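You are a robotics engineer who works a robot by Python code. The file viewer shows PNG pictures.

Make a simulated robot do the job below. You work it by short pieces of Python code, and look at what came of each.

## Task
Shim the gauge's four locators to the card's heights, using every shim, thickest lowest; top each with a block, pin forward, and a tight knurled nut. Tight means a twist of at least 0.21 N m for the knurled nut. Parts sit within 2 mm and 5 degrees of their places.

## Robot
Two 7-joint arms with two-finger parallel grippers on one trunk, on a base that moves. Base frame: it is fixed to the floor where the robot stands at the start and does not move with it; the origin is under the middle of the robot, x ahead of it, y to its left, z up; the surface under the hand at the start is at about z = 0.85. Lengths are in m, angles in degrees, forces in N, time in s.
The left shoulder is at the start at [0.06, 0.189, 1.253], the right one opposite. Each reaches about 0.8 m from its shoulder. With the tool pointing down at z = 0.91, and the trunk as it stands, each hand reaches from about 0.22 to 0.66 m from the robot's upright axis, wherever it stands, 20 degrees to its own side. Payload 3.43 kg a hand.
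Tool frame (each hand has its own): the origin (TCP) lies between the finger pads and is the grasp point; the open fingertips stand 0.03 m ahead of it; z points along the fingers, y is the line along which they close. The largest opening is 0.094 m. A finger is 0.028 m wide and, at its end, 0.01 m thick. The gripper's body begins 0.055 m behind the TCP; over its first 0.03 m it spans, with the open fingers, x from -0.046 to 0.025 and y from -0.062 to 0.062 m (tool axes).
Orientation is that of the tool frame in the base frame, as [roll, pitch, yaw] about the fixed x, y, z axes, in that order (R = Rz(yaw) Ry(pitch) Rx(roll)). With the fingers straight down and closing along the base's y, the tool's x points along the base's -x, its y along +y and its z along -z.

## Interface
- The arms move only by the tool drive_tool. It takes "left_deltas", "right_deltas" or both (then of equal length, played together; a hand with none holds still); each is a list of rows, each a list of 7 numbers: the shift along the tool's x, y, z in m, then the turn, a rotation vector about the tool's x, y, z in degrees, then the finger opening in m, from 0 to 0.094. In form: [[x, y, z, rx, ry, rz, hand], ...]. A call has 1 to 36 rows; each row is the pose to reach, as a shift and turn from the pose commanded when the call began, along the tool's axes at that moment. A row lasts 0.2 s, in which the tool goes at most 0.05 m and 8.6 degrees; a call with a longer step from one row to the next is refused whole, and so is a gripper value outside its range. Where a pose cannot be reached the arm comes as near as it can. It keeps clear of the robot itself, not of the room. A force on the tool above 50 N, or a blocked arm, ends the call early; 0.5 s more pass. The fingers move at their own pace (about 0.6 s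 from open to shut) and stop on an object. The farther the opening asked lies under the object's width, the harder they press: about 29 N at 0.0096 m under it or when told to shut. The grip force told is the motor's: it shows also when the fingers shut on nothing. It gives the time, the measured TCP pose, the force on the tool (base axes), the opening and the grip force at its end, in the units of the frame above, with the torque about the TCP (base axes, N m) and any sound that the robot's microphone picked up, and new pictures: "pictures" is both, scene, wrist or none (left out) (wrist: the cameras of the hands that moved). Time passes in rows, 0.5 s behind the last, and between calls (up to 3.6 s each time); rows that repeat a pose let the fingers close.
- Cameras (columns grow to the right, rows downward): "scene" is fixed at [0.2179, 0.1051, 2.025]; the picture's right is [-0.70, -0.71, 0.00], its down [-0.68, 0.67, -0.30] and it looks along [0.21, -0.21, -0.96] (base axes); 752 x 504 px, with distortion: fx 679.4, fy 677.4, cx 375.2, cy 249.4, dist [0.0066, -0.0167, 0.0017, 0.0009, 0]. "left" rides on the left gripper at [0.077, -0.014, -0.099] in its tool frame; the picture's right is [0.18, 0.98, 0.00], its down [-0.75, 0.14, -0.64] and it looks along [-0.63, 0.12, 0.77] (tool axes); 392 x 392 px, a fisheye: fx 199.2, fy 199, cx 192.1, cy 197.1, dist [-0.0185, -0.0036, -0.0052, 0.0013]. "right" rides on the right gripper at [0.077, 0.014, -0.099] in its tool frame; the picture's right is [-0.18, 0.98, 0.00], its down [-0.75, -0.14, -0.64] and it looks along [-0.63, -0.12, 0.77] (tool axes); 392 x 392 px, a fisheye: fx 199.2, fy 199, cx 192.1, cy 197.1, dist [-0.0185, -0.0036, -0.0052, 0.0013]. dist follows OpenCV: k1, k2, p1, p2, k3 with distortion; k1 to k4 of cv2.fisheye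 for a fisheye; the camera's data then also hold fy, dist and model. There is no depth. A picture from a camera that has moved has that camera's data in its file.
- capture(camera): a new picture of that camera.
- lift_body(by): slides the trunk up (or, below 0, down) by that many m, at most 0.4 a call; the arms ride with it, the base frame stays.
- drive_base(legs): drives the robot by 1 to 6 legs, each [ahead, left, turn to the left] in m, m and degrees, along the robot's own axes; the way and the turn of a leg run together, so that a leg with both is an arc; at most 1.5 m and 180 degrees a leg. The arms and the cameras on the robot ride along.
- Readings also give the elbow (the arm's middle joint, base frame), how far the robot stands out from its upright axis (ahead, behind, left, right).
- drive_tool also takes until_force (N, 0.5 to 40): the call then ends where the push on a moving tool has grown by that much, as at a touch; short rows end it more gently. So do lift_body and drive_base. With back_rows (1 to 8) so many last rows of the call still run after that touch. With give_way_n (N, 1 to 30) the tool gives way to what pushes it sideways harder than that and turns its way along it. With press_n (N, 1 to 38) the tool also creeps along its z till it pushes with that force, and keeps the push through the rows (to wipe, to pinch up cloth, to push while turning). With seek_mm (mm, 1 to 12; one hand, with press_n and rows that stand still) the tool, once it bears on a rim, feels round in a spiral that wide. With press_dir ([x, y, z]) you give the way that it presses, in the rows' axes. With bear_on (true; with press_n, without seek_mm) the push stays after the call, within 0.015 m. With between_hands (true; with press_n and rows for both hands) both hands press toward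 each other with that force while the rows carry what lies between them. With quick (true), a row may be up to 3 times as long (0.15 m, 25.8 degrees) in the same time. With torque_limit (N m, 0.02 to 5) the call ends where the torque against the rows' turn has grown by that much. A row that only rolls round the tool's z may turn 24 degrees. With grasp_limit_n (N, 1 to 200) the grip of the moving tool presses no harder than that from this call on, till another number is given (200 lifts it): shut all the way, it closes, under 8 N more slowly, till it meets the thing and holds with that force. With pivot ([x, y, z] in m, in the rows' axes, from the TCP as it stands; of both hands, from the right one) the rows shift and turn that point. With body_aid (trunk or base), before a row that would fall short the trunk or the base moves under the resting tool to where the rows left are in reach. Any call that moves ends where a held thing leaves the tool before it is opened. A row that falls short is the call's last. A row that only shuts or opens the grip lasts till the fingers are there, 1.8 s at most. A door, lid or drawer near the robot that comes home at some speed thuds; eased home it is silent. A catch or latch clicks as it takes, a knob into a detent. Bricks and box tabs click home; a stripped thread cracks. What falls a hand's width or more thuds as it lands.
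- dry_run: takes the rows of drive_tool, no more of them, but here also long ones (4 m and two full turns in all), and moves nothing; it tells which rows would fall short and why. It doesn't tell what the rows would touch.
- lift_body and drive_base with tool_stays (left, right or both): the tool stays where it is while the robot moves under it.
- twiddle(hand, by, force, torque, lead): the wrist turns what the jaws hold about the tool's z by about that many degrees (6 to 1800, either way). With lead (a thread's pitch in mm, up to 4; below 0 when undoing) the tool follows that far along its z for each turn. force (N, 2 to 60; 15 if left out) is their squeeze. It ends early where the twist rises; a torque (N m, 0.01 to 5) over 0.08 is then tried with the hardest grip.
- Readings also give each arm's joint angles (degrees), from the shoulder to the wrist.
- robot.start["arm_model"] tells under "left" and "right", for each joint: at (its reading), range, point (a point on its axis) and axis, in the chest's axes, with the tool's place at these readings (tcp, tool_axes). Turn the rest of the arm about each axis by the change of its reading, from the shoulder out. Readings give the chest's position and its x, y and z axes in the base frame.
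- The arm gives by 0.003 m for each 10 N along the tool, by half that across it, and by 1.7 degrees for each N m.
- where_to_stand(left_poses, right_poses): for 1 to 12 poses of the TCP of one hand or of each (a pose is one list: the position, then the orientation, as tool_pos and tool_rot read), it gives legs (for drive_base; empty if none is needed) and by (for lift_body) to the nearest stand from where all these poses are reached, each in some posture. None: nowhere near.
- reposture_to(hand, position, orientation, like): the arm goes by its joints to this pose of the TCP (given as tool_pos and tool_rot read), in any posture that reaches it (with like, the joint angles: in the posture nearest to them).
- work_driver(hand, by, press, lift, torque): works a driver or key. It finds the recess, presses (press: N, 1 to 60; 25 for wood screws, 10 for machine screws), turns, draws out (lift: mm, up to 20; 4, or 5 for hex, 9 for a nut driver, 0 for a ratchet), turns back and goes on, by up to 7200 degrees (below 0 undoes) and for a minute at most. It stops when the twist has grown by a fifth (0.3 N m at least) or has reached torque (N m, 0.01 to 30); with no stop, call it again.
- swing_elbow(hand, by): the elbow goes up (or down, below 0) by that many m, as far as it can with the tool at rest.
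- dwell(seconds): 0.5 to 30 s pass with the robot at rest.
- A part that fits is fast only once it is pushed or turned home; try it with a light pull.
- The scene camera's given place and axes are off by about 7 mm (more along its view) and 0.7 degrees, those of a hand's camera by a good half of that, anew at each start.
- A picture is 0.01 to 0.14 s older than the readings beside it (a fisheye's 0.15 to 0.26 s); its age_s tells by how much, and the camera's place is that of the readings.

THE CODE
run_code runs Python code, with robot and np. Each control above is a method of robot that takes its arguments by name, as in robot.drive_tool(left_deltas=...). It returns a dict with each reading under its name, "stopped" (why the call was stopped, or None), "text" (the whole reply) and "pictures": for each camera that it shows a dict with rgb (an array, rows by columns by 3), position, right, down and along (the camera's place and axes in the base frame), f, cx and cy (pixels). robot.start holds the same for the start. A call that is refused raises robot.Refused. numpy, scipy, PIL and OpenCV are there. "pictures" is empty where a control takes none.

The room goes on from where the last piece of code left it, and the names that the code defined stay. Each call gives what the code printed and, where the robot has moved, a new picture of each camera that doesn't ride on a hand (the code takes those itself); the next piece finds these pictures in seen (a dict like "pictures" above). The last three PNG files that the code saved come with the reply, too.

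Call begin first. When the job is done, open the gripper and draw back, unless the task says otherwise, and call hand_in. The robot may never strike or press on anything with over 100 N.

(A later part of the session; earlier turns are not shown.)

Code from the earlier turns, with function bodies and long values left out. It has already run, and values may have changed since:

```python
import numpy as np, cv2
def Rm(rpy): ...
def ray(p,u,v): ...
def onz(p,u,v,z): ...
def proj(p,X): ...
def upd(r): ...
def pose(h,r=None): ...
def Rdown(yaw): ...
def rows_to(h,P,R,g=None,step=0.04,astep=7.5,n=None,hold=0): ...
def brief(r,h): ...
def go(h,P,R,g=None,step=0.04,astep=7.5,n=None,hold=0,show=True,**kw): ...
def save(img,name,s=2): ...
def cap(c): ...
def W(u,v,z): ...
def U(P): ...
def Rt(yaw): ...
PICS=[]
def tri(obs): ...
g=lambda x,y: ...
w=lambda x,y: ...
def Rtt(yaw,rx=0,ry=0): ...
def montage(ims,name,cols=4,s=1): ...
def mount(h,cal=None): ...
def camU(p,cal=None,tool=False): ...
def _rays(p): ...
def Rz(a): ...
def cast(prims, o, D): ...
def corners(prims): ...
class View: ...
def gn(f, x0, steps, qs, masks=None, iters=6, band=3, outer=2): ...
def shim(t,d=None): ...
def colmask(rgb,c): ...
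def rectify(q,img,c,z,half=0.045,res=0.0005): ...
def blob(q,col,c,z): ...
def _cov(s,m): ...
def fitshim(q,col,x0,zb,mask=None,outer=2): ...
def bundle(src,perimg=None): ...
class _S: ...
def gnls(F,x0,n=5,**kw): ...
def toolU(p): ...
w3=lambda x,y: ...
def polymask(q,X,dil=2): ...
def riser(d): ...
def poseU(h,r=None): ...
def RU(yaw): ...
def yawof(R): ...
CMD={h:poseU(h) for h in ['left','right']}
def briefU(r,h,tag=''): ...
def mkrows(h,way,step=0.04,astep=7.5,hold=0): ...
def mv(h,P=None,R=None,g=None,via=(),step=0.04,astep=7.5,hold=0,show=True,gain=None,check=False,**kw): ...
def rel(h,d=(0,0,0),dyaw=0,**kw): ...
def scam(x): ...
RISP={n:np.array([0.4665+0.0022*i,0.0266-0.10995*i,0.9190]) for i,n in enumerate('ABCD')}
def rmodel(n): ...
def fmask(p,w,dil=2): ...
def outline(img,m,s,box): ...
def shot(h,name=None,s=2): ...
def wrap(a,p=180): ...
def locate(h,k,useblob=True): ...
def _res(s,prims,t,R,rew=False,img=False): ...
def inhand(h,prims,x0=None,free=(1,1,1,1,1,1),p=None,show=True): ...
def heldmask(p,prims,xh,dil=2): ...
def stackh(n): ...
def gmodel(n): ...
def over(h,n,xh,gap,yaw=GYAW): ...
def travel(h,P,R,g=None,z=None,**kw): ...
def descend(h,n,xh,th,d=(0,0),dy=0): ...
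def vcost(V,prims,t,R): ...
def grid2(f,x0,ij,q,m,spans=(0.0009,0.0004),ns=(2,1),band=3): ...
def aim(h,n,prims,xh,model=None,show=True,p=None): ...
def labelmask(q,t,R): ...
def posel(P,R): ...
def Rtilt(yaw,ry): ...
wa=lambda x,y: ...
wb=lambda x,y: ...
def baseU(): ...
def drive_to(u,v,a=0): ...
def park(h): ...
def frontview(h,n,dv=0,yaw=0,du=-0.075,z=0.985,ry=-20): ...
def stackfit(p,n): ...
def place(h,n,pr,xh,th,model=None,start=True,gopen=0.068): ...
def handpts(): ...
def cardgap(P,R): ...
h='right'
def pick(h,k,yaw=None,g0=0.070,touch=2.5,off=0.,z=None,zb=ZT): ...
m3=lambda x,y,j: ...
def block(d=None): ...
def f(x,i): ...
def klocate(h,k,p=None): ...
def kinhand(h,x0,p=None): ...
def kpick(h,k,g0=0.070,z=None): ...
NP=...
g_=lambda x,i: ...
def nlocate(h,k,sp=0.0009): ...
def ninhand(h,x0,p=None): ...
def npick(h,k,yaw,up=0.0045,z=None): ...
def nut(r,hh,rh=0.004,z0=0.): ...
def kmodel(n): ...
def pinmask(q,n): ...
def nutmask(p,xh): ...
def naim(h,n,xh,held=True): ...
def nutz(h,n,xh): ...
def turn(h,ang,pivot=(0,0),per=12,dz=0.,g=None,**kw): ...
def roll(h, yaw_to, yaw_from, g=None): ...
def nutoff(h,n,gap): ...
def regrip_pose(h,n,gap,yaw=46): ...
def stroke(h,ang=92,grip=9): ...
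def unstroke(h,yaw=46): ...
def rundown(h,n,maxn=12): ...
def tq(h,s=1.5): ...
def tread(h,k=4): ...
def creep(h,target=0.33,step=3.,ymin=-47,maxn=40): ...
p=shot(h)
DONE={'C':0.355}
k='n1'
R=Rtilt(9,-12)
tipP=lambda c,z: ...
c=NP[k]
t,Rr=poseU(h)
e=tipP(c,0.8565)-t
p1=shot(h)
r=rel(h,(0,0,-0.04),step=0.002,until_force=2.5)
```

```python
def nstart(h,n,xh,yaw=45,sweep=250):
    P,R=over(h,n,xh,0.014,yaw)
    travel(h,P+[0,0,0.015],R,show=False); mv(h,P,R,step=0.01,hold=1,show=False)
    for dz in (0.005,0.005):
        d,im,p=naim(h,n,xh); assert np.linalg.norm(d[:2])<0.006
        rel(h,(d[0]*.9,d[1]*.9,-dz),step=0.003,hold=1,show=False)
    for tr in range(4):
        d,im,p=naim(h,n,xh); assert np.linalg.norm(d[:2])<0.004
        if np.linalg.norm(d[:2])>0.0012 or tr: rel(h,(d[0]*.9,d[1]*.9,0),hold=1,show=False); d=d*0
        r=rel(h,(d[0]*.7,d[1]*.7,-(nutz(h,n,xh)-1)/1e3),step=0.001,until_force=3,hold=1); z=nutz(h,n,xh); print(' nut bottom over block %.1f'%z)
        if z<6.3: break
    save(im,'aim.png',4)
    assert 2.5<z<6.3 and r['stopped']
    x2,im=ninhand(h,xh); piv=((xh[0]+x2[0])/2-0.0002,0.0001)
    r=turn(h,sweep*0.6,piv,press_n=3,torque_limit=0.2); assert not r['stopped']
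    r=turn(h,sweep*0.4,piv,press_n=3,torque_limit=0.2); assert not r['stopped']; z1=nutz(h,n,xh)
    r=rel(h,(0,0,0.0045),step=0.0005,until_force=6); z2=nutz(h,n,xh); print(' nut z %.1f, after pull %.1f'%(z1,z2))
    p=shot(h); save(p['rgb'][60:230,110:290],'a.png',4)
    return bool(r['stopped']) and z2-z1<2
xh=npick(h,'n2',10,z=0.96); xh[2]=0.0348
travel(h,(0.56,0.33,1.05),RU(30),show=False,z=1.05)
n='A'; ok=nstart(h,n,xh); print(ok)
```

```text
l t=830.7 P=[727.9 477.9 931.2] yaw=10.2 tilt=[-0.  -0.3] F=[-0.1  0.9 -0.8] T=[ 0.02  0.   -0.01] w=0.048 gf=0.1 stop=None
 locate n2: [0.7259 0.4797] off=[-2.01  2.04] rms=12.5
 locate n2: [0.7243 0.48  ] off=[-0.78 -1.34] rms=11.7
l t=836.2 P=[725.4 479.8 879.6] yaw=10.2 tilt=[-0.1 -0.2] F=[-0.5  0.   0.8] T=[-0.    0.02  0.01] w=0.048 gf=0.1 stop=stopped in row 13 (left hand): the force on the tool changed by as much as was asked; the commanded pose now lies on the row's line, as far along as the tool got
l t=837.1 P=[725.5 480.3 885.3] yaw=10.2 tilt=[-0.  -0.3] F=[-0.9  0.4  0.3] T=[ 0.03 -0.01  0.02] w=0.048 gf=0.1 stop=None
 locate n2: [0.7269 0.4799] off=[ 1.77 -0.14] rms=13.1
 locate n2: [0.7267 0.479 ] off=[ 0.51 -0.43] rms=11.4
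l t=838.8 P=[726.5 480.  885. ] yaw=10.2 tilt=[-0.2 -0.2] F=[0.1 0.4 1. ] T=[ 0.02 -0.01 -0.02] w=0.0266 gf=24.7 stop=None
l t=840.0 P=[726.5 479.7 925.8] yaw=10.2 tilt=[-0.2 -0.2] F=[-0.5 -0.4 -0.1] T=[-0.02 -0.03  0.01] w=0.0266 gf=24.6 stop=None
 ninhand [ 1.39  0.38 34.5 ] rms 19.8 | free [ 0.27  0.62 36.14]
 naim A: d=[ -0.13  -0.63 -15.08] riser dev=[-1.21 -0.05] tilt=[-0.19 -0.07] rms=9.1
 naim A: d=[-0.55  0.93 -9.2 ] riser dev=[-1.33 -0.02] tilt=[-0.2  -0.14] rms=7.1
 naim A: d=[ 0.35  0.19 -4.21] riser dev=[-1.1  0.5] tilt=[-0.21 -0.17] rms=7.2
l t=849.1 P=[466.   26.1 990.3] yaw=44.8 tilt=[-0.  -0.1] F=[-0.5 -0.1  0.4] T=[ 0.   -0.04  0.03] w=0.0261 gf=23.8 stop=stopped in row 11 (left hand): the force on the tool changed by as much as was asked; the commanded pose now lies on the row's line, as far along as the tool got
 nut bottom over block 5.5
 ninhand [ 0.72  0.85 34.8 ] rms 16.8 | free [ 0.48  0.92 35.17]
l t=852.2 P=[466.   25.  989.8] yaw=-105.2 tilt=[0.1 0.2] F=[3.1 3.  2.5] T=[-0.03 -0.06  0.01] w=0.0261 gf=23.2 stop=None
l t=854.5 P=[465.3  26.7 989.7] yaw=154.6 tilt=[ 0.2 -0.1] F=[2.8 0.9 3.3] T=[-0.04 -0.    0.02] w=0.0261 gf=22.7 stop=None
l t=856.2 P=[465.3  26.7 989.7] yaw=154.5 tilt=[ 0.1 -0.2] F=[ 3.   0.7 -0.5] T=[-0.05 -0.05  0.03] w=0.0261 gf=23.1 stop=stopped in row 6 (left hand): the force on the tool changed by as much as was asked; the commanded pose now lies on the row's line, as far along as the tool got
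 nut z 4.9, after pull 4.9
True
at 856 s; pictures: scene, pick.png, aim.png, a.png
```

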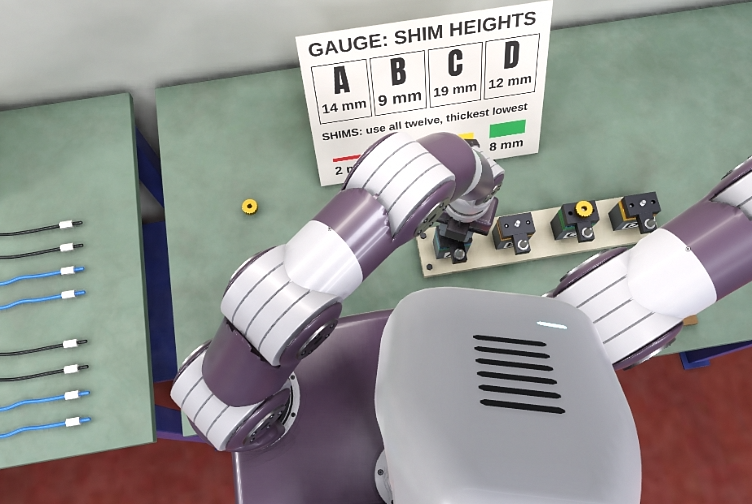

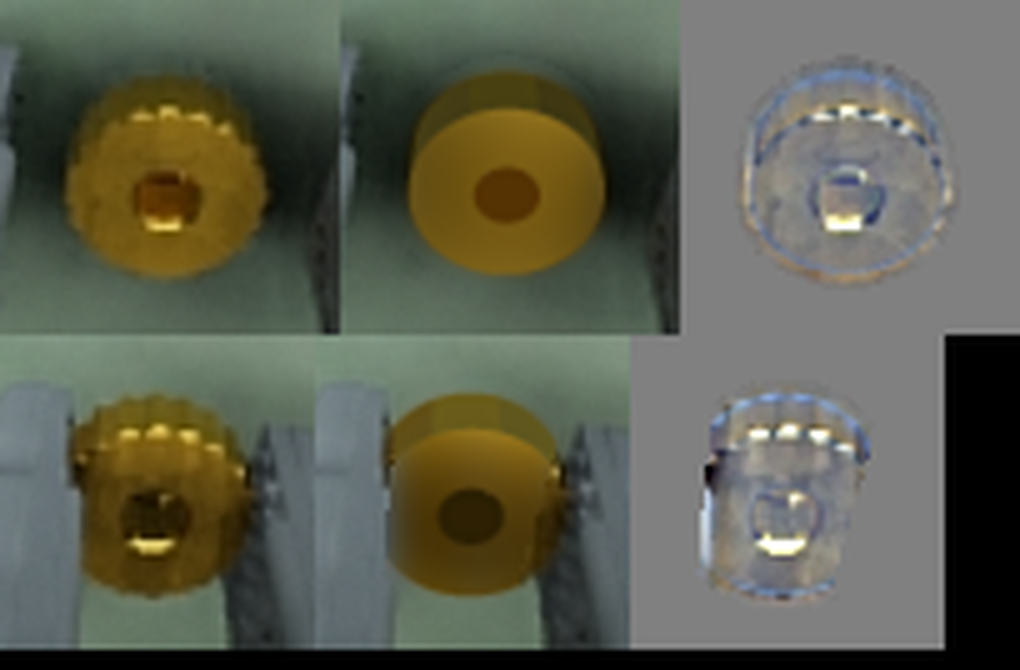

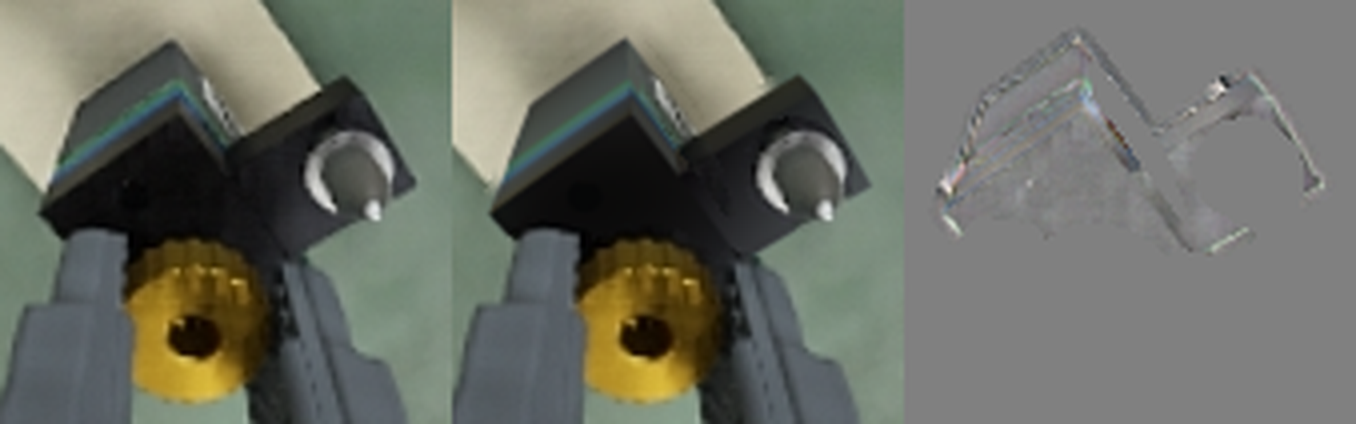

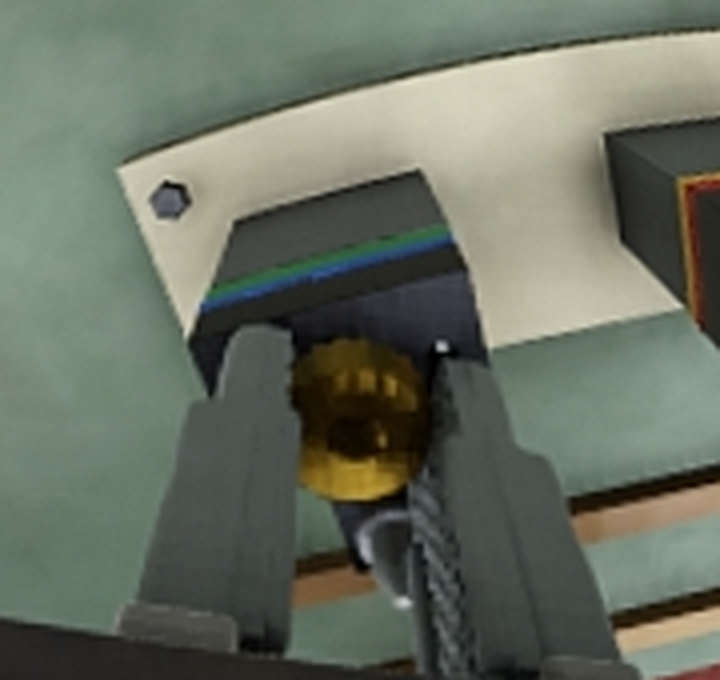

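```python
def stroke(h,ang=92):
    r=mv(h,g=0.016,hold=1,show=False,grasp_limit_n=200)
    y0=yawof(poseU(h)[1]); r=turn(h,ang,per=9.2,dz=0.0003,torque_limit=0.17); y1=yawof(poseU(h)[1])
    return r,wrap(y0-y1,360)
def screw(h,n,first=True,maxn=18):
    tot=0
    if first:
        mv(h,g=0.036,hold=1,show=False); rel(h,(0,0,0.035),step=0.015,show=False)
        roll(h,46,wrap(yawof(poseU(h)[1])+90,360)-90); regrip_pose(h,n,0.004)
    for i in range(maxn):
        if i or not first: unstroke(h)
        r,a=stroke(h); tot+=a
        assert np.linalg.norm(r[h+'_ft_force'])<12
        if r['stopped'] or r[h+'_torque'][2]>0.15:
            assert not r['stopped'] or 'torque' in r['stopped']
            Ts=creep(h,0.35,3.); tot+=3*len(Ts)
            if len(Ts)>1 and np.mean(Ts[-2:])>=0.35 or (Ts and Ts[-1]>0.43): print('turned',tot); return Ts
            if not Ts or max(Ts)>0.12:
                unstroke(h); mv(h,g=0.016,hold=2,show=False); Ts=creep(h,0.35,3.); tot+=3*len(Ts)
                if len(Ts)>1 and np.mean(Ts[-2:])>=0.35 or Ts[-1]>0.43: print('turned',tot); return Ts
    print('not tight yet, turned',tot)
Ts=screw(h,n)
p=shot(h); save(p['rgb'][60:230,110:290],'a.png',4)
```

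```text
nutoff A: off=[ 0.05 -0.6 ] dev=[-0.38  0.14] rms=14.1
 nutoff A: off=[0.4  0.68] dev=[0.01 0.16] rms=14.8
l t=864.7 P=[466.4  27.  985.9] yaw=46.2 tilt=[-0.1 -0.1] F=[-0.3  0.9 -0.6] T=[0.01 0.01 0.04] w=0.0399 gf=0.1 stop=None
 nutoff A: off=[-0.82 -0.88] dev=[-1.52 -0.63] rms=12.9
l t=868.6 P=[466.7  26.9 985.8] yaw=-45.5 tilt=[-0.1  0.1] F=[-0.5 -2.8  0.2] T=[-0.07 -0.01 -0.03] w=0.0262 gf=28.8 stop=None
l t=874.3 P=[466.8  25.2 987.4] yaw=-46.2 tilt=[ 0.1 -0.1] F=[ 1.6 -2.8  1.2] T=[0.05 0.02 0.  ] w=0.0269 gf=29.9 stop=None
l t=880.4 P=[466.   25.7 985.5] yaw=-46.2 tilt=[-0.2  0.2] F=[ 0.7 -3.3 -0.4] T=[-0.05 -0.04  0.02] w=0.0261 gf=29.6 stop=None
l t=885.8 P=[466.3  25.1 986. ] yaw=-45.7 tilt=[0.  0.1] F=[ 2.4 -4.4 -1. ] T=[-0.01 -0.05 -0.01] w=0.0271 gf=29.6 stop=None
l t=891.9 P=[465.3  26.7 985.3] yaw=-46.1 tilt=[-0.1 -0.2] F=[ 1.1 -2.7  0.1] T=[0.   0.01 0.01] w=0.0261 gf=28.5 stop=None
l t=897.4 P=[466.7  26.5 984.4] yaw=-46.1 tilt=[-0.1 -0.1] F=[ 1.6 -3.6 -1. ] T=[0.01 0.01 0.01] w=0.0269 gf=29.0 stop=None
l t=902.8 P=[465.7  26.1 986. ] yaw=-46.2 tilt=[ 0.1 -0.1] F=[-0.3 -2.8  0.7] T=[-0.    0.02  0.04] w=0.0264 gf=28.9 stop=None
l t=908.4 P=[466.5  25.7 985.8] yaw=-45.4 tilt=[ 0.1 -0.1] F=[ 0.1 -3.5  2.1] T=[0.02 0.01 0.04] w=0.027 gf=29.2 stop=None
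l t=913.9 P=[466.8  25.3 986.1] yaw=-45.9 tilt=[-0.  -0.1] F=[ 2.  -3.   0.4] T=[-0.01 -0.06  0.02] w=0.0263 gf=28.4 stop=None
l t=920.1 P=[467.2  26.6 986.4] yaw=-45.7 tilt=[ 0.1 -0. ] F=[ 1.1 -4.8  1.9] T=[-0.02 -0.    0.02] w=0.0269 gf=28.8 stop=None
l t=926.2 P=[466.4  26.8 985.6] yaw=-46.1 tilt=[ 0.1 -0.1] F=[ 1.9 -3.8  0.4] T=[ 0.02 -0.01  0.01] w=0.0261 gf=29.6 stop=None
l t=931.9 P=[466.4  27.4 984.3] yaw=-46.1 tilt=[-0.  -0.3] F=[ 1.2 -5.8  1. ] T=[-0.01 -0.04  0.05] w=0.0268 gf=29.0 stop=None
l t=938.2 P=[466.6  26.1 985.9] yaw=-45.5 tilt=[-0.1  0.1] F=[ 0.2 -3.5  0.4] T=[0.02 0.01 0.03] w=0.0264 gf=29.0 stop=None
l t=944.0 P=[465.8  26.8 984.8] yaw=-4.0 tilt=[0.1 0.2] F=[-1.1 -0.8  0.2] T=[-0.05 -0.02 -0.05] w=0.0269 gf=28.9 stop=stopped in row 6 (left hand): the torque grew by the amount asked; the commanded pose is now the measured one
 creep -6:0.18 -9:0.17 -12:0.17 -15:0.21 -18:0.25 -21:0.24 -24:0.3 -27:0.28 -30:0.23 -33:0.2 -36:0.16 -40:0.13 -43:0.09 -46:0.05 w 0.0264 F [-1.4, 1.2, 0.1] None
 creep 44:0.34 41:0.29 37:0.32 34:0.25 32:0.25 28:0.18 25:0.14 22:0.08 19:0.1 16:-0.01 13:0.16 11:0.27 7:0.32 5:0.34 2:0.32 -1:0.34 -5:0.34 -7:0.35 -11:0.38 w 0.026 F [-0.5, -1.2, 0.3] None
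turned 1345.2
at 969 s; pictures: scene, a.png
```

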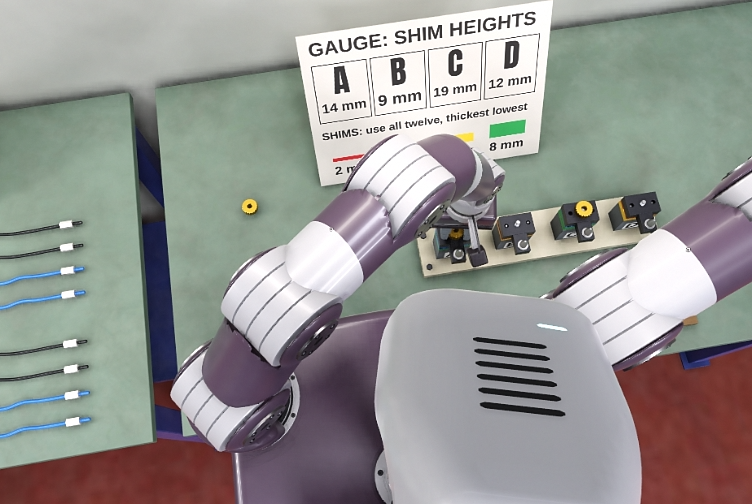

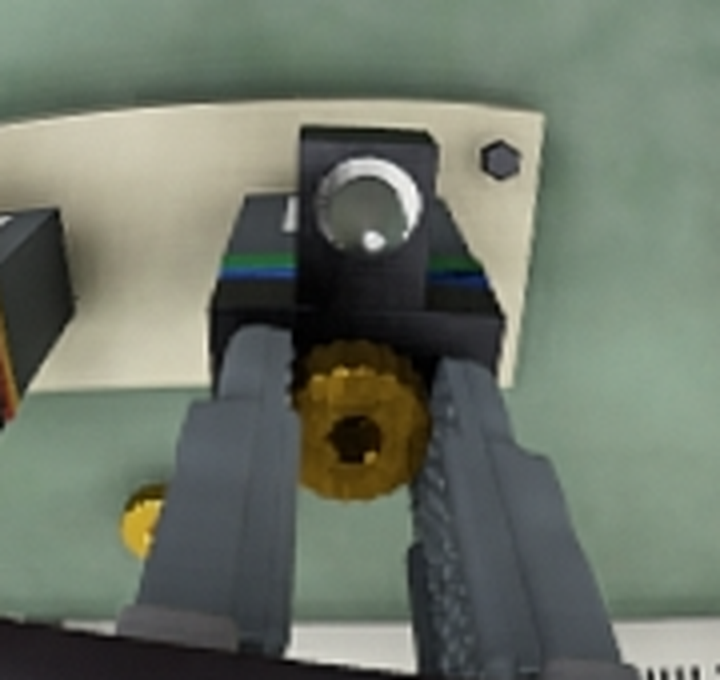

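```python
def release(h,n,Ts):
    tread(h,2); mv(h,g=0.038,hold=1,show=False); rel(h,(0,0,0.05),step=0.015,hold=1,show=False); DONE[n]=round(float(np.mean(Ts[-2:])),3); print(DONE)
release(h,'A',Ts)
travel(h,(0.56,0.33,1.05),RU(10),show=False,z=1.05)
xh=npick(h,'n1',10,z=0.96); xh[2]=0.0348
travel(h,(0.52,0.25,1.05),RU(30),show=False,z=1.05)
n='B'; ok=nstart(h,n,xh); print(ok)
```

```text
{'C': 0.355, 'A': 0.365}
l t=975.8 P=[601.5 378.4 927.8] yaw=9.9 tilt=[0.1 0. ] F=[-0.2 -0.6 -0.9] T=[0.03 0.03 0.01] w=0.0482 gf=0.2 stop=None
 locate n1: [0.5995 0.3784] off=[-1.65  0.22] rms=10.9
 locate n1: [0.5974 0.3772] off=[-1.47 -0.51] rms=11.2
l t=981.2 P=[598.1 378.6 880.4] yaw=9.9 tilt=[0.1 0. ] F=[1.  0.3 0.2] T=[ 0.03 -0.01 -0.02] w=0.0482 gf=0.0 stop=stopped in row 15 (left hand): the force on the tool changed by as much as was asked; the commanded pose now lies on the row's line, as far along as the tool got
l t=982.4 P=[599.7 378.9 885.3] yaw=9.9 tilt=[0.1 0. ] F=[ 0.1 -0.3  0.3] T=[0.02 0.02 0.03] w=0.0482 gf=0.1 stop=None
 locate n1: [0.5999 0.3791] off=[1.09 0.2 ] rms=8.6
 locate n1: [0.6012 0.3797] off=[1.09 0.69] rms=10.2
l t=984.1 P=[601.1 379.9 885.1] yaw=9.9 tilt=[0.1 0.1] F=[ 0.2 -0.5 -0.2] T=[-0.01  0.   -0.04] w=0.026 gf=23.7 stop=None
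l t=985.6 P=[600.2 378.6 924.1] yaw=9.9 tilt=[-0.   0.1] F=[0.2 0.3 0.4] T=[0.02 0.   0.01] w=0.026 gf=23.1 stop=None
 ninhand [ 0.6   0.27 34.5 ] rms 14.7 | free [-0.53  0.53 36.19]
 naim B: d=[ -0.56  -1.01 -13.11] riser dev=[-1.53 -0.7 ] tilt=[-0.17  0.1 ] rms=10.0
 naim B: d=[-0.08 -0.58 -8.48] riser dev=[-1.29 -1.44] tilt=[-0.18  0.12] rms=9.0
 naim B: d=[ 0.26  0.09 -3.87] riser dev=[-1.7  -1.96] tilt=[-0.19  0.13] rms=9.7
l t=994.5 P=[467.9 -83.3 984.4] yaw=44.8 tilt=[0.  0.1] F=[1.4 0.1 0.8] T=[ 0.01  0.13 -0.02] w=0.026 gf=23.8 stop=stopped in row 10 (left hand): the force on the tool changed by as much as was asked; the commanded pose now lies on the row's line, as far along as the tool got
 nut bottom over block 4.6
 ninhand [-0.38  0.67 34.8 ] rms 17.9 | free [-1.31  0.77 36.26]
l t=997.6 P=[468.6 -82.1 984.7] yaw=-105.3 tilt=[0.2 0.3] F=[3.6 5.2 0.9] T=[-0.   -0.05  0.04] w=0.026 gf=23.3 stop=None
l t=999.8 P=[469.2 -84.7 984.4] yaw=154.8 tilt=[0.4 0.1] F=[5.8 2.1 2.3] T=[-0.02 -0.03  0.04] w=0.026 gf=23.2 stop=None
l t=1001.8 P=[469.2 -84.7 984.5] yaw=154.7 tilt=[0.4 0.1] F=[ 3.9  0.7 -0.1] T=[-0.02 -0.    0.  ] w=0.026 gf=23.1 stop=stopped in row 8 (left hand): the force on the tool changed by as much as was asked; the commanded pose now lies on the row's line, as far along as the tool got
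 nut z 4.6, after pull 4.7
True
at 1002 s; pictures: scene, pick.png, aim.png, a.png
```

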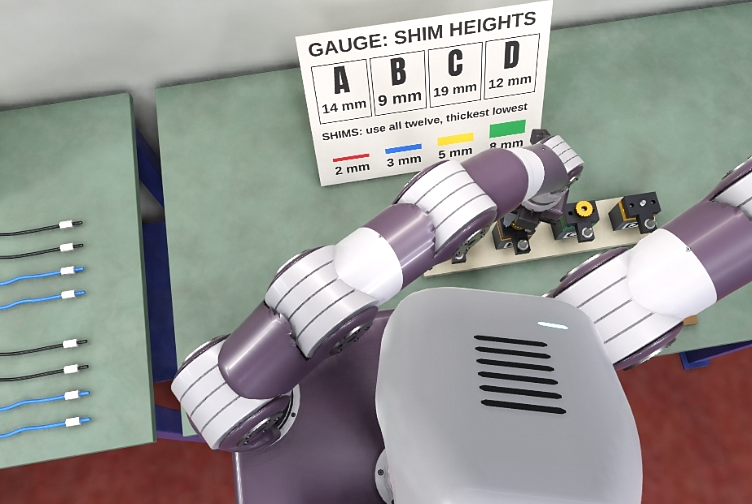

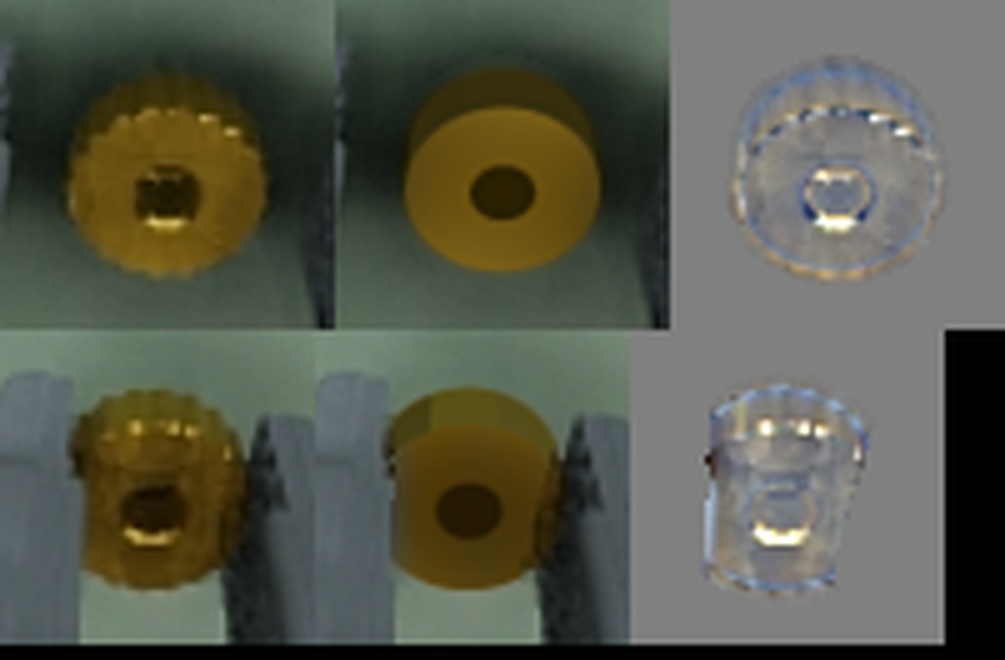

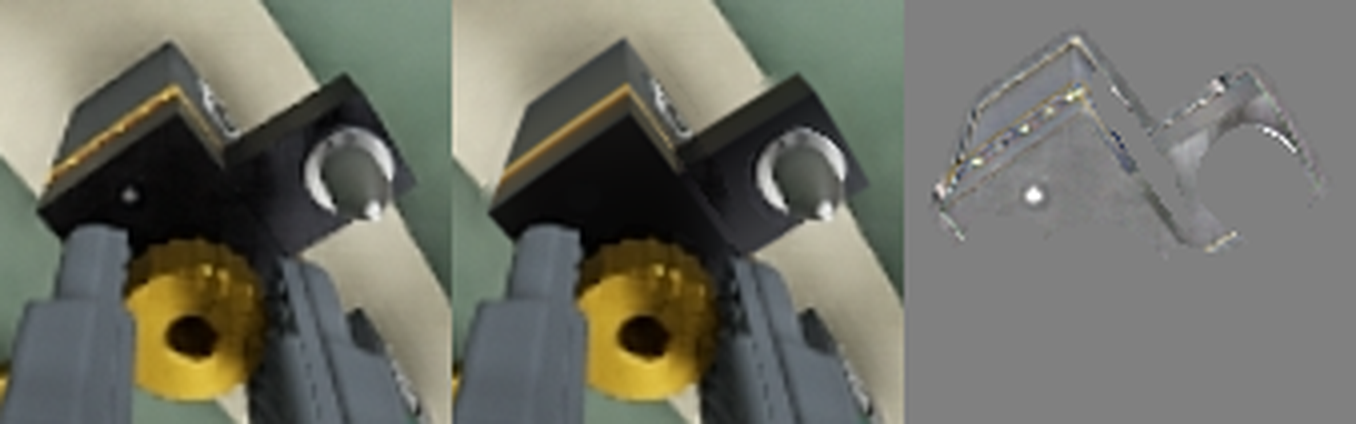

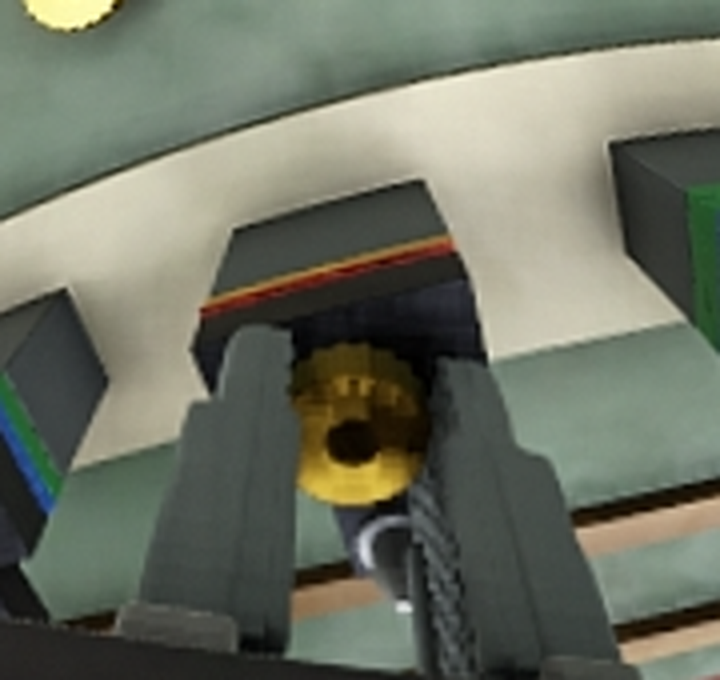

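```python
Ts=screw(h,n)
p=shot(h); save(p['rgb'][60:230,110:290],'a.png',4)
```

```text
nutoff B: off=[ 0.38 -1.2 ] dev=[-1.1  -0.85] rms=19.7
 nutoff B: off=[ 0.38 -0.14] dev=[-0.18 -0.98] rms=15.9
l t=1010.7 P=[467.6 -84.9 982. ] yaw=45.9 tilt=[-0.3 -0.1] F=[ 0.8  0.4 -0.4] T=[0.03 0.03 0.  ] w=0.04 gf=0.1 stop=None
 nutoff B: off=[0.01 0.36] dev=[-1.37 -1.32] rms=14.7
l t=1014.1 P=[467.8 -81.8 979.3] yaw=-46.2 tilt=[-0.2  0.2] F=[0.9 4.4 3.1] T=[ 0.2  -0.09  0.06] w=0.0261 gf=28.7 stop=None
l t=1019.9 P=[468.3 -83.1 980.9] yaw=-45.9 tilt=[-0.1  0. ] F=[ 1.5  1.9 -0.4] T=[ 0.11 -0.07  0.05] w=0.0272 gf=28.1 stop=None
l t=1025.3 P=[467.6 -83.4 980.3] yaw=-45.9 tilt=[-0.4  0.2] F=[-1.   2.6  0.4] T=[ 0.04 -0.04  0.05] w=0.0262 gf=29.0 stop=None
l t=1030.8 P=[468.  -83.9 980.7] yaw=-45.9 tilt=[-0.2  0.1] F=[1.  3.8 0.3] T=[ 0.15 -0.07  0.03] w=0.027 gf=28.5 stop=None
l t=1036.4 P=[468.2 -83.3 979.4] yaw=-45.8 tilt=[-0.3  0.3] F=[0.7 2.6 0. ] T=[ 0.23 -0.12  0.02] w=0.0261 gf=28.6 stop=None
l t=1041.7 P=[468.6 -83.8 980.8] yaw=-46.1 tilt=[-0.2  0.2] F=[ 1.6  2.1 -0.1] T=[ 0.23 -0.11  0.06] w=0.0268 gf=28.6 stop=None
l t=1047.2 P=[468.1 -82.3 981.2] yaw=-46.3 tilt=[-0.4  0.2] F=[ 0.5  2.9 -0.3] T=[ 0.15 -0.05  0.02] w=0.0262 gf=28.9 stop=None
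l t=1052.5 P=[467.8 -82.6 979.8] yaw=-46.0 tilt=[-0.1  0.1] F=[2.1 3.  1.2] T=[ 0.19 -0.14  0.  ] w=0.0271 gf=28.9 stop=None
l t=1057.9 P=[468.8 -83.7 980.9] yaw=-45.8 tilt=[-0.1  0.1] F=[1.4 3.1 0.1] T=[-0.05 -0.05  0.01] w=0.0261 gf=29.0 stop=None
l t=1063.3 P=[468.2 -82.  979.9] yaw=-46.1 tilt=[-0.3  0.3] F=[0.6 3.9 1.1] T=[ 0.22 -0.1   0.03] w=0.0272 gf=28.6 stop=None
l t=1069.8 P=[467.8 -84.6 978.8] yaw=-45.4 tilt=[-0.4 -0.1] F=[ 0.9  3.4 -0.6] T=[ 0.14 -0.08  0.02] w=0.0266 gf=29.4 stop=None
l t=1075.3 P=[468.2 -83.1 978.5] yaw=-46.2 tilt=[-0.1  0.1] F=[0.6 1.3 1.3] T=[ 0.17 -0.11  0.03] w=0.0268 gf=29.1 stop=None
l t=1080.6 P=[468.  -83.8 980. ] yaw=-46.3 tilt=[-0.3  0.3] F=[2.  3.9 0.1] T=[ 0.14 -0.06  0.08] w=0.0261 gf=29.2 stop=None
l t=1086.5 P=[467.5 -84.  979.3] yaw=2.6 tilt=[-0.4  0.3] F=[ 0.1 -0.1  0. ] T=[-0.02  0.01 -0.06] w=0.0269 gf=29.1 stop=stopped in row 6 (left hand): the torque grew by the amount asked; the commanded pose is now the measured one
 creep 0:0.21 -3:0.21 -6:0.22 -9:0.22 -12:0.23 -15:0.2 -18:0.27 -20:0.26 -23:0.27 -27:0.3 -30:0.2 -33:0.17 -36:0.13 -39:0.11 -42:0.1 -45:-0.02 w 0.0261 F [2.7, 2.2, 0.2] None
 creep 44:0.27 41:0.26 38:0.23 34:0.18 31:0.12 28:0.16 25:0.01 22:-0.01 19:0.22 17:0.29 14:0.3 11:0.28 8:0.3 5:0.3 2:0.31 -1:0.31 -4:0.33 -7:0.36 -10:0.3 -13:0.37 -16:0.35 w 0.0261 F [-1.6, 1.8, 0.0] None
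turned 1354.1000000000001
at 1114 s; pictures: scene, a.png
```

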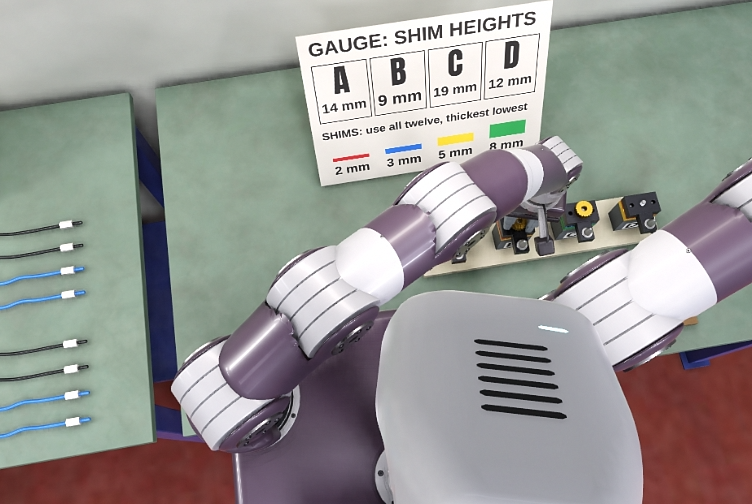

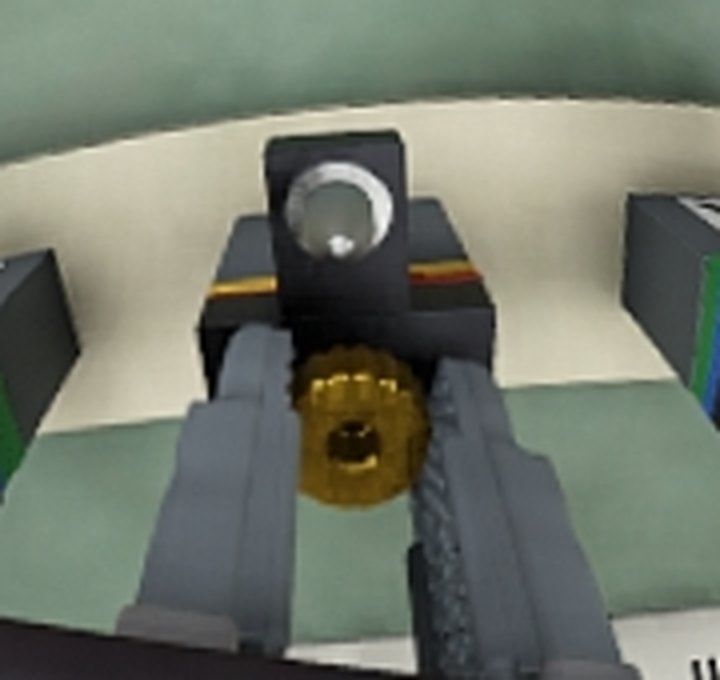

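```python
release(h,'B',Ts)
travel(h,(0.52,0.33,1.08),RU(20),show=False,z=1.06)
drive_to(0.11,0.02)
park('left')
h='right'
travel(h,(0.48,-0.20,1.07),RU(30),show=False,z=1.06)
print(cardgap((*NP['n3'],0.88),RU(70)))
xh=npick(h,'n3',70,z=1.05); xh[2]=0.0348
n='D'; ok=nstart(h,n,xh,yaw=45,sweep=225); print(ok)
```

```text
{'C': 0.355, 'A': 0.365, 'B': 0.36}
base [ 0.113  0.023 -0.3  ] None [0.417, 0.263, 0.267, 0.534]
0.02568629109564672
r t=1129.8 P=[575.1 -34.1 929.8] yaw=69.6 tilt=[ 0.1 -0.1] F=[-0.8 -1.4  0.3] T=[-0.02 -0.01  0.01] w=0.0478 gf=0.0 stop=None
 locate n3: [ 0.5708 -0.0361] off=[-4.72 -1.92] rms=11.6
 locate n3: [ 0.5707 -0.0361] off=[0.76 0.37] rms=12.6
r t=1136.1 P=[570.5 -35.9 880.5] yaw=69.6 tilt=[ 0.1 -0.1] F=[ 0.1 -0.5  0. ] T=[ 0.01 -0.    0.  ] w=0.0478 gf=0.0 stop=stopped in row 15 (right hand): the force on the tool changed by as much as was asked; the commanded pose now lies on the row's line, as far along as the tool got
r t=1136.9 P=[570.  -37.3 885. ] yaw=69.6 tilt=[ 0.2 -0.1] F=[-1.2 -0.   0.2] T=[ 0.06  0.   -0.04] w=0.0478 gf=0.0 stop=None
 locate n3: [ 0.5718 -0.0353] off=[1.19 1.77] rms=13.8
 locate n3: [ 0.5729 -0.0354] off=[0.76 0.87] rms=12.6
r t=1139.0 P=[571.  -35.1 883.9] yaw=69.6 tilt=[ 0.1 -0.1] F=[ 0.4  0.5 -0.6] T=[ 0.03  0.04 -0.01] w=0.0267 gf=26.1 stop=None
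r t=1140.3 P=[570.7 -35.2 924.3] yaw=69.6 tilt=[ 0.1 -0.1] F=[-0.1  0.3 -0.1] T=[ 0.02 -0.02  0.02] w=0.0267 gf=26.4 stop=None
 ninhand [ 0.2   0.66 34.5 ] rms 12.6 | free [-0.2   0.56 35.01]
 naim D: d=[-7.000e-02  1.000e-02 -1.429e+01] riser dev=[-0.15 -1.21] tilt=[0.13 0.15] rms=12.3
 naim D: d=[ 0.19  0.35 -8.4 ] riser dev=[ 0.09 -1.79] tilt=[0.15 0.22] rms=14.6
 naim D: d=[-1.57 -0.43 -3.06] riser dev=[-1.14 -1.11] tilt=[0.17 0.13] rms=14.7
r t=1148.0 P=[ 471.9 -304.2  989.3] yaw=45.0 tilt=[0.2 0.1] F=[ 0.1 -0.5  0.6] T=[-0.02 -0.02  0.  ] w=0.0267 gf=26.0 stop=stopped in row 8 (right hand): the force on the tool changed by as much as was asked; the commanded pose now lies on the row's line, as far along as the tool got
 nut bottom over block 6.5
 naim D: d=[1.31 0.3  2.39] riser dev=[ 0.4  -0.59] tilt=[0.24 0.11] rms=13.4
r t=1150.0 P=[ 472.5 -305.2  988.9] yaw=45.1 tilt=[0.1 0.3] F=[ 0.2  0.5 -0.2] T=[ 0.03 -0.03  0.  ] w=0.0267 gf=26.6 stop=stopped in row 3 (right hand): the force on the tool changed by as much as was asked; the commanded pose now lies on the row's line, as far along as the tool got
 nut bottom over block 6.1
 ninhand [ 0.28  0.8  34.8 ] rms 18.5 | free [ 0.43  0.82 34.41]
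r t=1152.8 P=[ 472.9 -303.   987. ] yaw=-90.1 tilt=[0.  0.1] F=[3.  4.4 0.9] T=[ 0.07 -0.03  0.01] w=0.0257 gf=23.9 stop=None
r t=1154.8 P=[ 473.5 -303.1  987.2] yaw=179.8 tilt=[0.2 0.1] F=[3.5 2.7 4. ] T=[0.07 0.02 0.06] w=0.0257 gf=23.5 stop=None
r t=1156.5 P=[ 473.5 -303.1  987.2] yaw=179.8 tilt=[0.1 0.2] F=[ 1.2  1.4 -1. ] T=[-0.01 -0.01  0.01] w=0.0257 gf=23.8 stop=stopped in row 6 (right hand): the force on the tool changed by as much as was asked; the commanded pose now lies on the row's line, as far along as the tool got
 nut z 4.4, after pull 4.4
True
at 1156 s; pictures: scene, pick.png, aim.png, a.png
```

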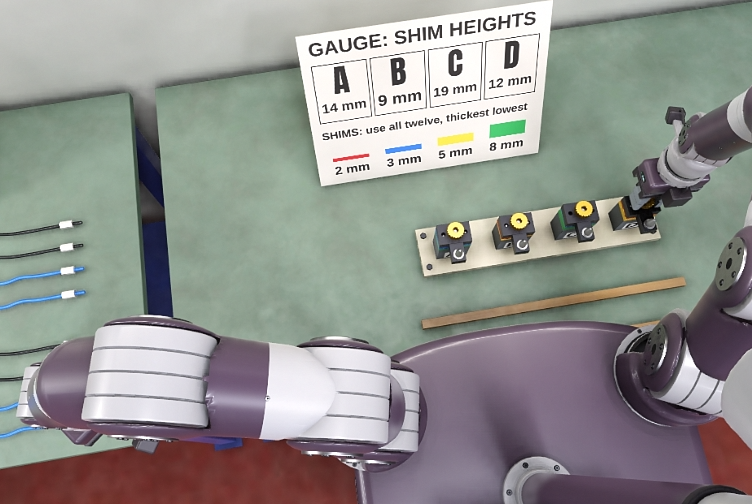

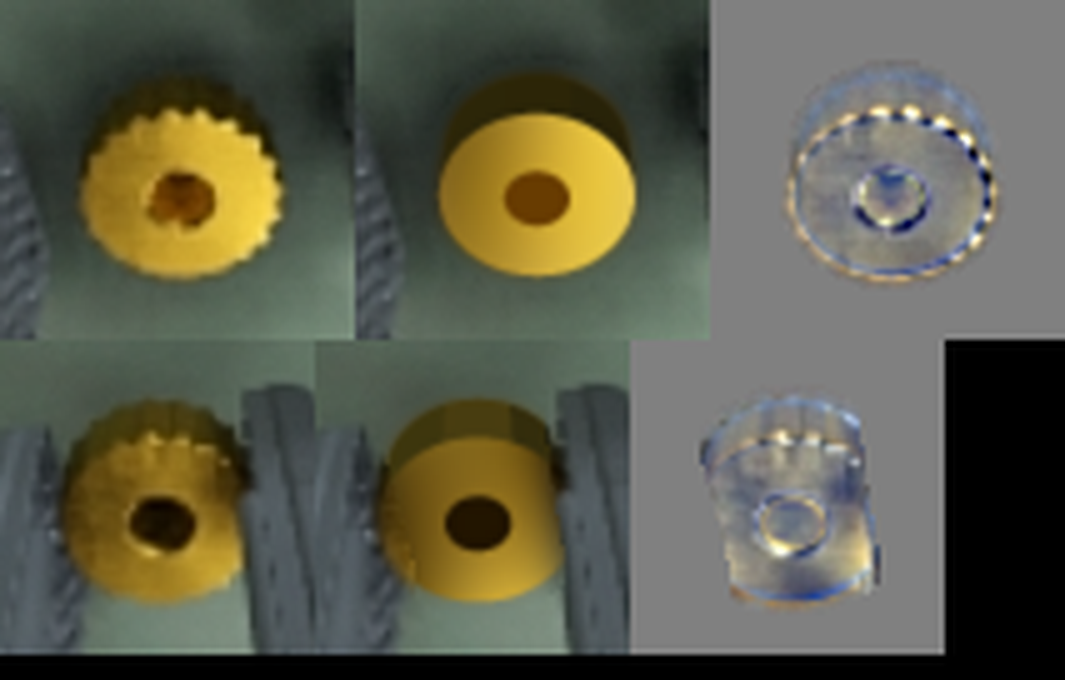

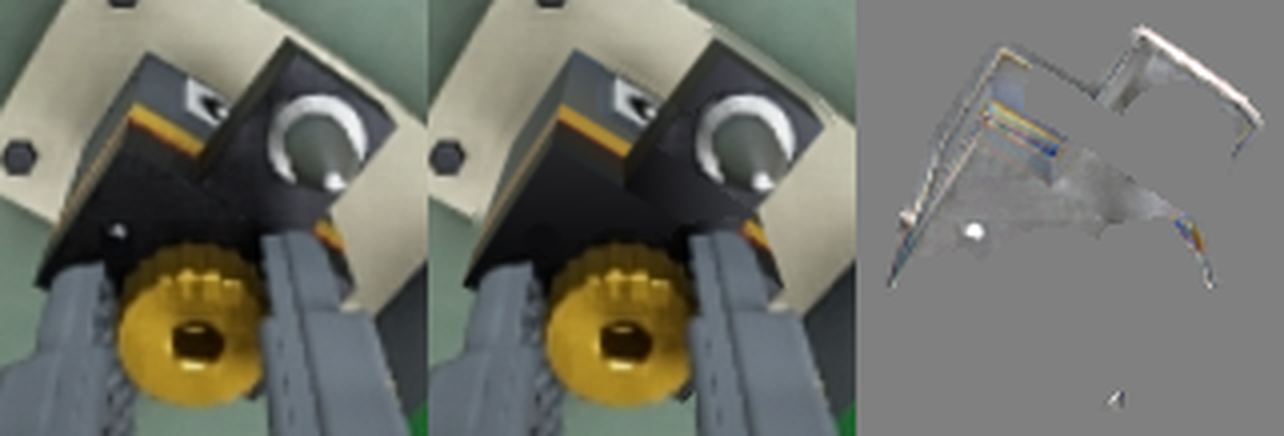

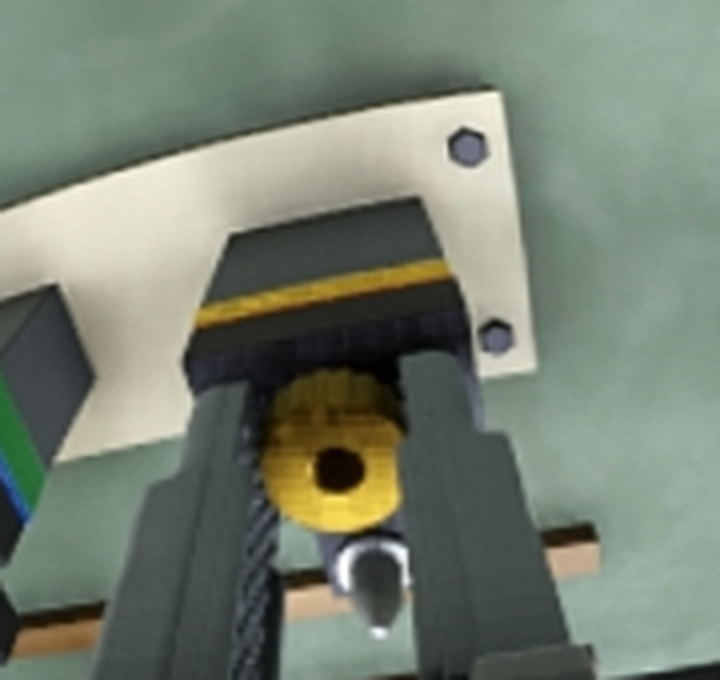

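```python
Ts=screw(h,n)
p=shot(h); save(p['rgb'][60:230,110:290],'a.png',4)
```

```text
nutoff D: off=[-0.    0.59] dev=[-0.17 -1.82] rms=15.3
 nutoff D: off=[-0.47  0.67] dev=[-1.18 -0.13] rms=14.5
r t=1164.4 P=[ 471.5 -303.4  984.8] yaw=46.3 tilt=[0.1 0.1] F=[ 0.4  1.  -0.1] T=[0.01 0.01 0.01] w=0.04 gf=0.1 stop=None
 nutoff D: off=[1.02 0.38] dev=[-0.35  0.03] rms=15.5
r t=1167.6 P=[ 472.2 -304.   983.9] yaw=-46.0 tilt=[ 0.1 -0.1] F=[1.6 1.  1.3] T=[ 0.06 -0.05  0.02] w=0.0266 gf=29.0 stop=None
r t=1173.1 P=[ 472.1 -303.3  984.5] yaw=-45.7 tilt=[-0.1  0.1] F=[ 0.8  2.4 -0.1] T=[ 0.06 -0.05  0.03] w=0.0266 gf=29.0 stop=None
r t=1178.8 P=[ 474.  -303.1  985.5] yaw=-45.7 tilt=[-0.  -0.3] F=[ 2.8 -2.2  0.8] T=[-0.04 -0.    0.04] w=0.027 gf=29.1 stop=None
r t=1184.5 P=[ 472.2 -303.8  984.7] yaw=-46.1 tilt=[-0.1 -0.1] F=[1.1 0.3 0.8] T=[ 0.04 -0.03 -0.03] w=0.026 gf=29.0 stop=None
r t=1190.0 P=[ 472.9 -302.7  983.7] yaw=-45.9 tilt=[-0.1  0. ] F=[ 0.4 -1.4  1.9] T=[0.04 0.01 0.02] w=0.0272 gf=28.8 stop=None
r t=1195.5 P=[ 473.2 -302.8  983.9] yaw=-45.7 tilt=[-0.1 -0.1] F=[ 2.5 -0.7 -0.7] T=[0.01 0.02 0.03] w=0.026 gf=28.9 stop=None
r t=1201.0 P=[ 473.1 -303.   982.8] yaw=-46.2 tilt=[-0.1 -0.2] F=[ 3.5 -1.1 -0.6] T=[ 0.04 -0.01  0.04] w=0.027 gf=28.9 stop=None
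r t=1206.7 P=[ 473.1 -303.6  983.1] yaw=-45.7 tilt=[-0.2  0.1] F=[ 1.9 -0.7 -0.1] T=[ 0.   -0.04  0.04] w=0.026 gf=29.2 stop=None
r t=1212.3 P=[ 473.7 -303.4  984.4] yaw=-46.1 tilt=[-0.2 -0.2] F=[ 2.  -3.   0.9] T=[ 0.   -0.04  0.06] w=0.0272 gf=29.2 stop=None
r t=1218.8 P=[ 474.5 -303.   983.6] yaw=-45.9 tilt=[-0.1  0. ] F=[ 2.4 -1.7  1.8] T=[0.02 0.01 0.03] w=0.026 gf=29.1 stop=None
r t=1224.1 P=[ 473.5 -303.1  981.9] yaw=-45.9 tilt=[-0.2  0.1] F=[ 3.2 -1.5  0.4] T=[ 0.04 -0.04 -0.01] w=0.0271 gf=29.0 stop=None
r t=1229.5 P=[ 473.9 -302.8  982.1] yaw=-46.0 tilt=[ 0.1 -0.1] F=[ 3.  -0.8  0. ] T=[ 0.03 -0.03  0.  ] w=0.0264 gf=28.7 stop=None
r t=1235.1 P=[ 473.  -303.5  983.3] yaw=-45.9 tilt=[ 0.1 -0.3] F=[ 2.2 -2.4  2. ] T=[-0.01 -0.01  0.07] w=0.027 gf=29.2 stop=None
r t=1242.4 P=[ 472.6 -303.1  982.6] yaw=-21.9 tilt=[ 0.1 -0.3] F=[ 0.  -1.2 -0.1] T=[ 0.02 -0.03 -0.14] w=0.0259 gf=28.9 stop=stopped in row 8 (right hand): the torque grew by the amount asked; the commanded pose is now the measured one
 creep -24:0.16 -27:0.18 -30:0.17 -33:0.21 -36:0.25 -39:0.2 -42:0.22 -45:0.29 w 0.0259 F [-0.3, -2.8, 1.2] None
 creep 44:0.19 40:0.21 37:0.14 34:0.06 31:0.03 28:-0.04 25:0.19 23:0.28 20:0.26 17:0.29 14:0.23 10:0.26 8:0.24 5:0.27 2:0.27 -1:0.3 -4:0.29 -8:0.29 -10:0.31 -13:0.35 -16:0.31 -20:0.26 -22:0.35 -25:0.36 w 0.0262 F [-1.4, -2.7, -0.1] None
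turned 1359.8000000000002
at 1267 s; pictures: scene, a.png
```

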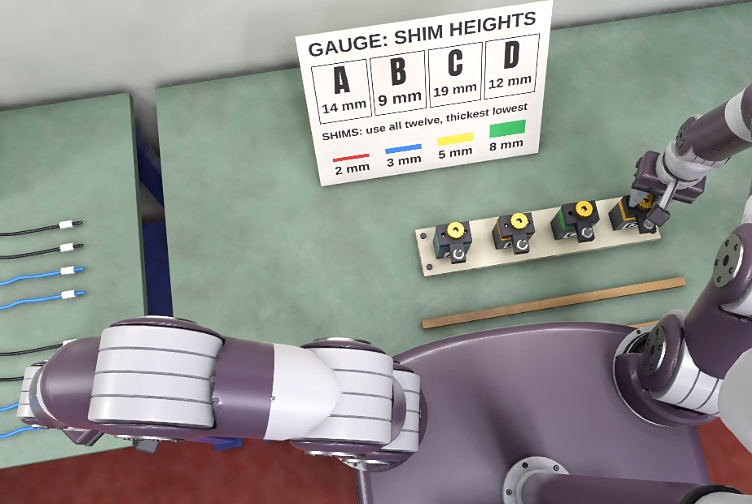

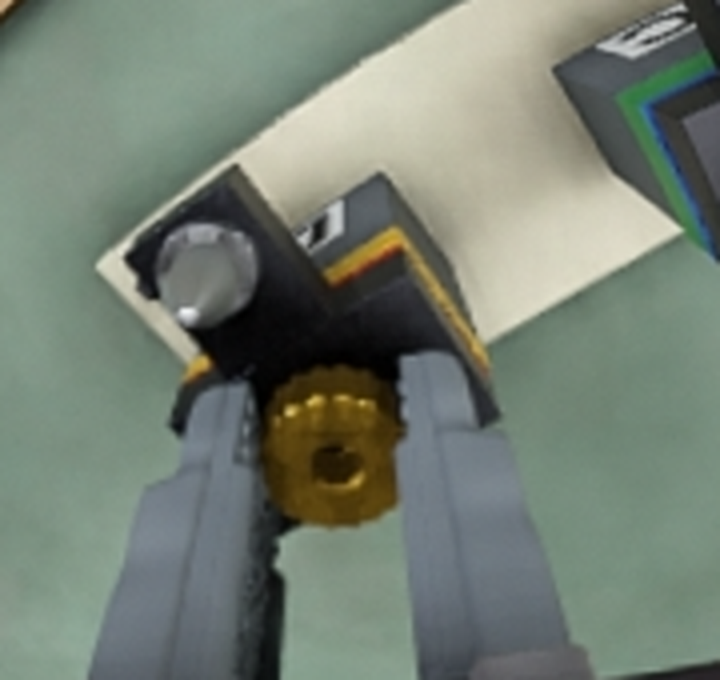

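```python
release(h,'D',Ts)
travel(h,(0.47,-0.30,1.07),RU(0),g=0.094,show=False,z=1.06)
park('right')
drive_to(0.0,0.0)
ims=[]; FV={}
for n in 'DCBA':
    R=Rtilt(0,-30); P=np.array([RISP[n][0]-0.085,RISP[n][1]+0.012,0.99])
    try:
        if n=='D': travel(h,P+[-0.02,0,0.05],Rtilt(0,-15),show=False,z=1.08)
        mv(h,P,R,hold=2,check=True,show=False,via=[] if n=='D' else [(CMD[h][0]+[-0.02,0,0.02],R),(P+[-0.02,0,0.02],R)])
    except RuntimeError as e: print(n,e); continue
    p=shot(h); FV[n]=p; u_,v_=proj(camU(p),RISP[n]+[0,0,0.01])[0].astype(int)
    ims.append(p['rgb'][v_-45:v_+45,u_-45:u_+45][::-1,::-1])
montage(ims[::-1],'m.png',4,5)
```

```text
{'C': 0.355, 'A': 0.365, 'B': 0.36, 'D': 0.355}
base [-0.002  0.001  0.1  ] None [0.251, 0.257, 0.574, 0.532]
C right hand would fall short: row 3, 4, 5, 6, 7 (row 3: joint 2, 5, 7 at its end (1 is at the shoulder); short by 0.004 m and 0.0 degrees; another posture of the arm reaches the last pose; with body_aid the robot looks for a place from which the rows are in reach)
B right hand would fall short: row 3, 4, 5, 6, 7, 8, 9, 10 (row 3: joint 2, 5, 7 at its end (1 is at the shoulder); short by 0.004 m and 0.0 degrees; another posture of the arm reaches the last pose; with body_aid the robot looks for a place from which the rows are in reach)
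A right hand would fall short: row 3, 4, 5, 6, 7, 8, 9, 10, 11, 12, 13 (row 3: joint 2, 5, 7 at its end (1 is at the shoulder); short by 0.004 m and 0.0 degrees; another posture of the arm reaches the last pose; with body_aid the robot looks for a place from which the rows are in reach)
at 1278 s; pictures: scene, m.png
```

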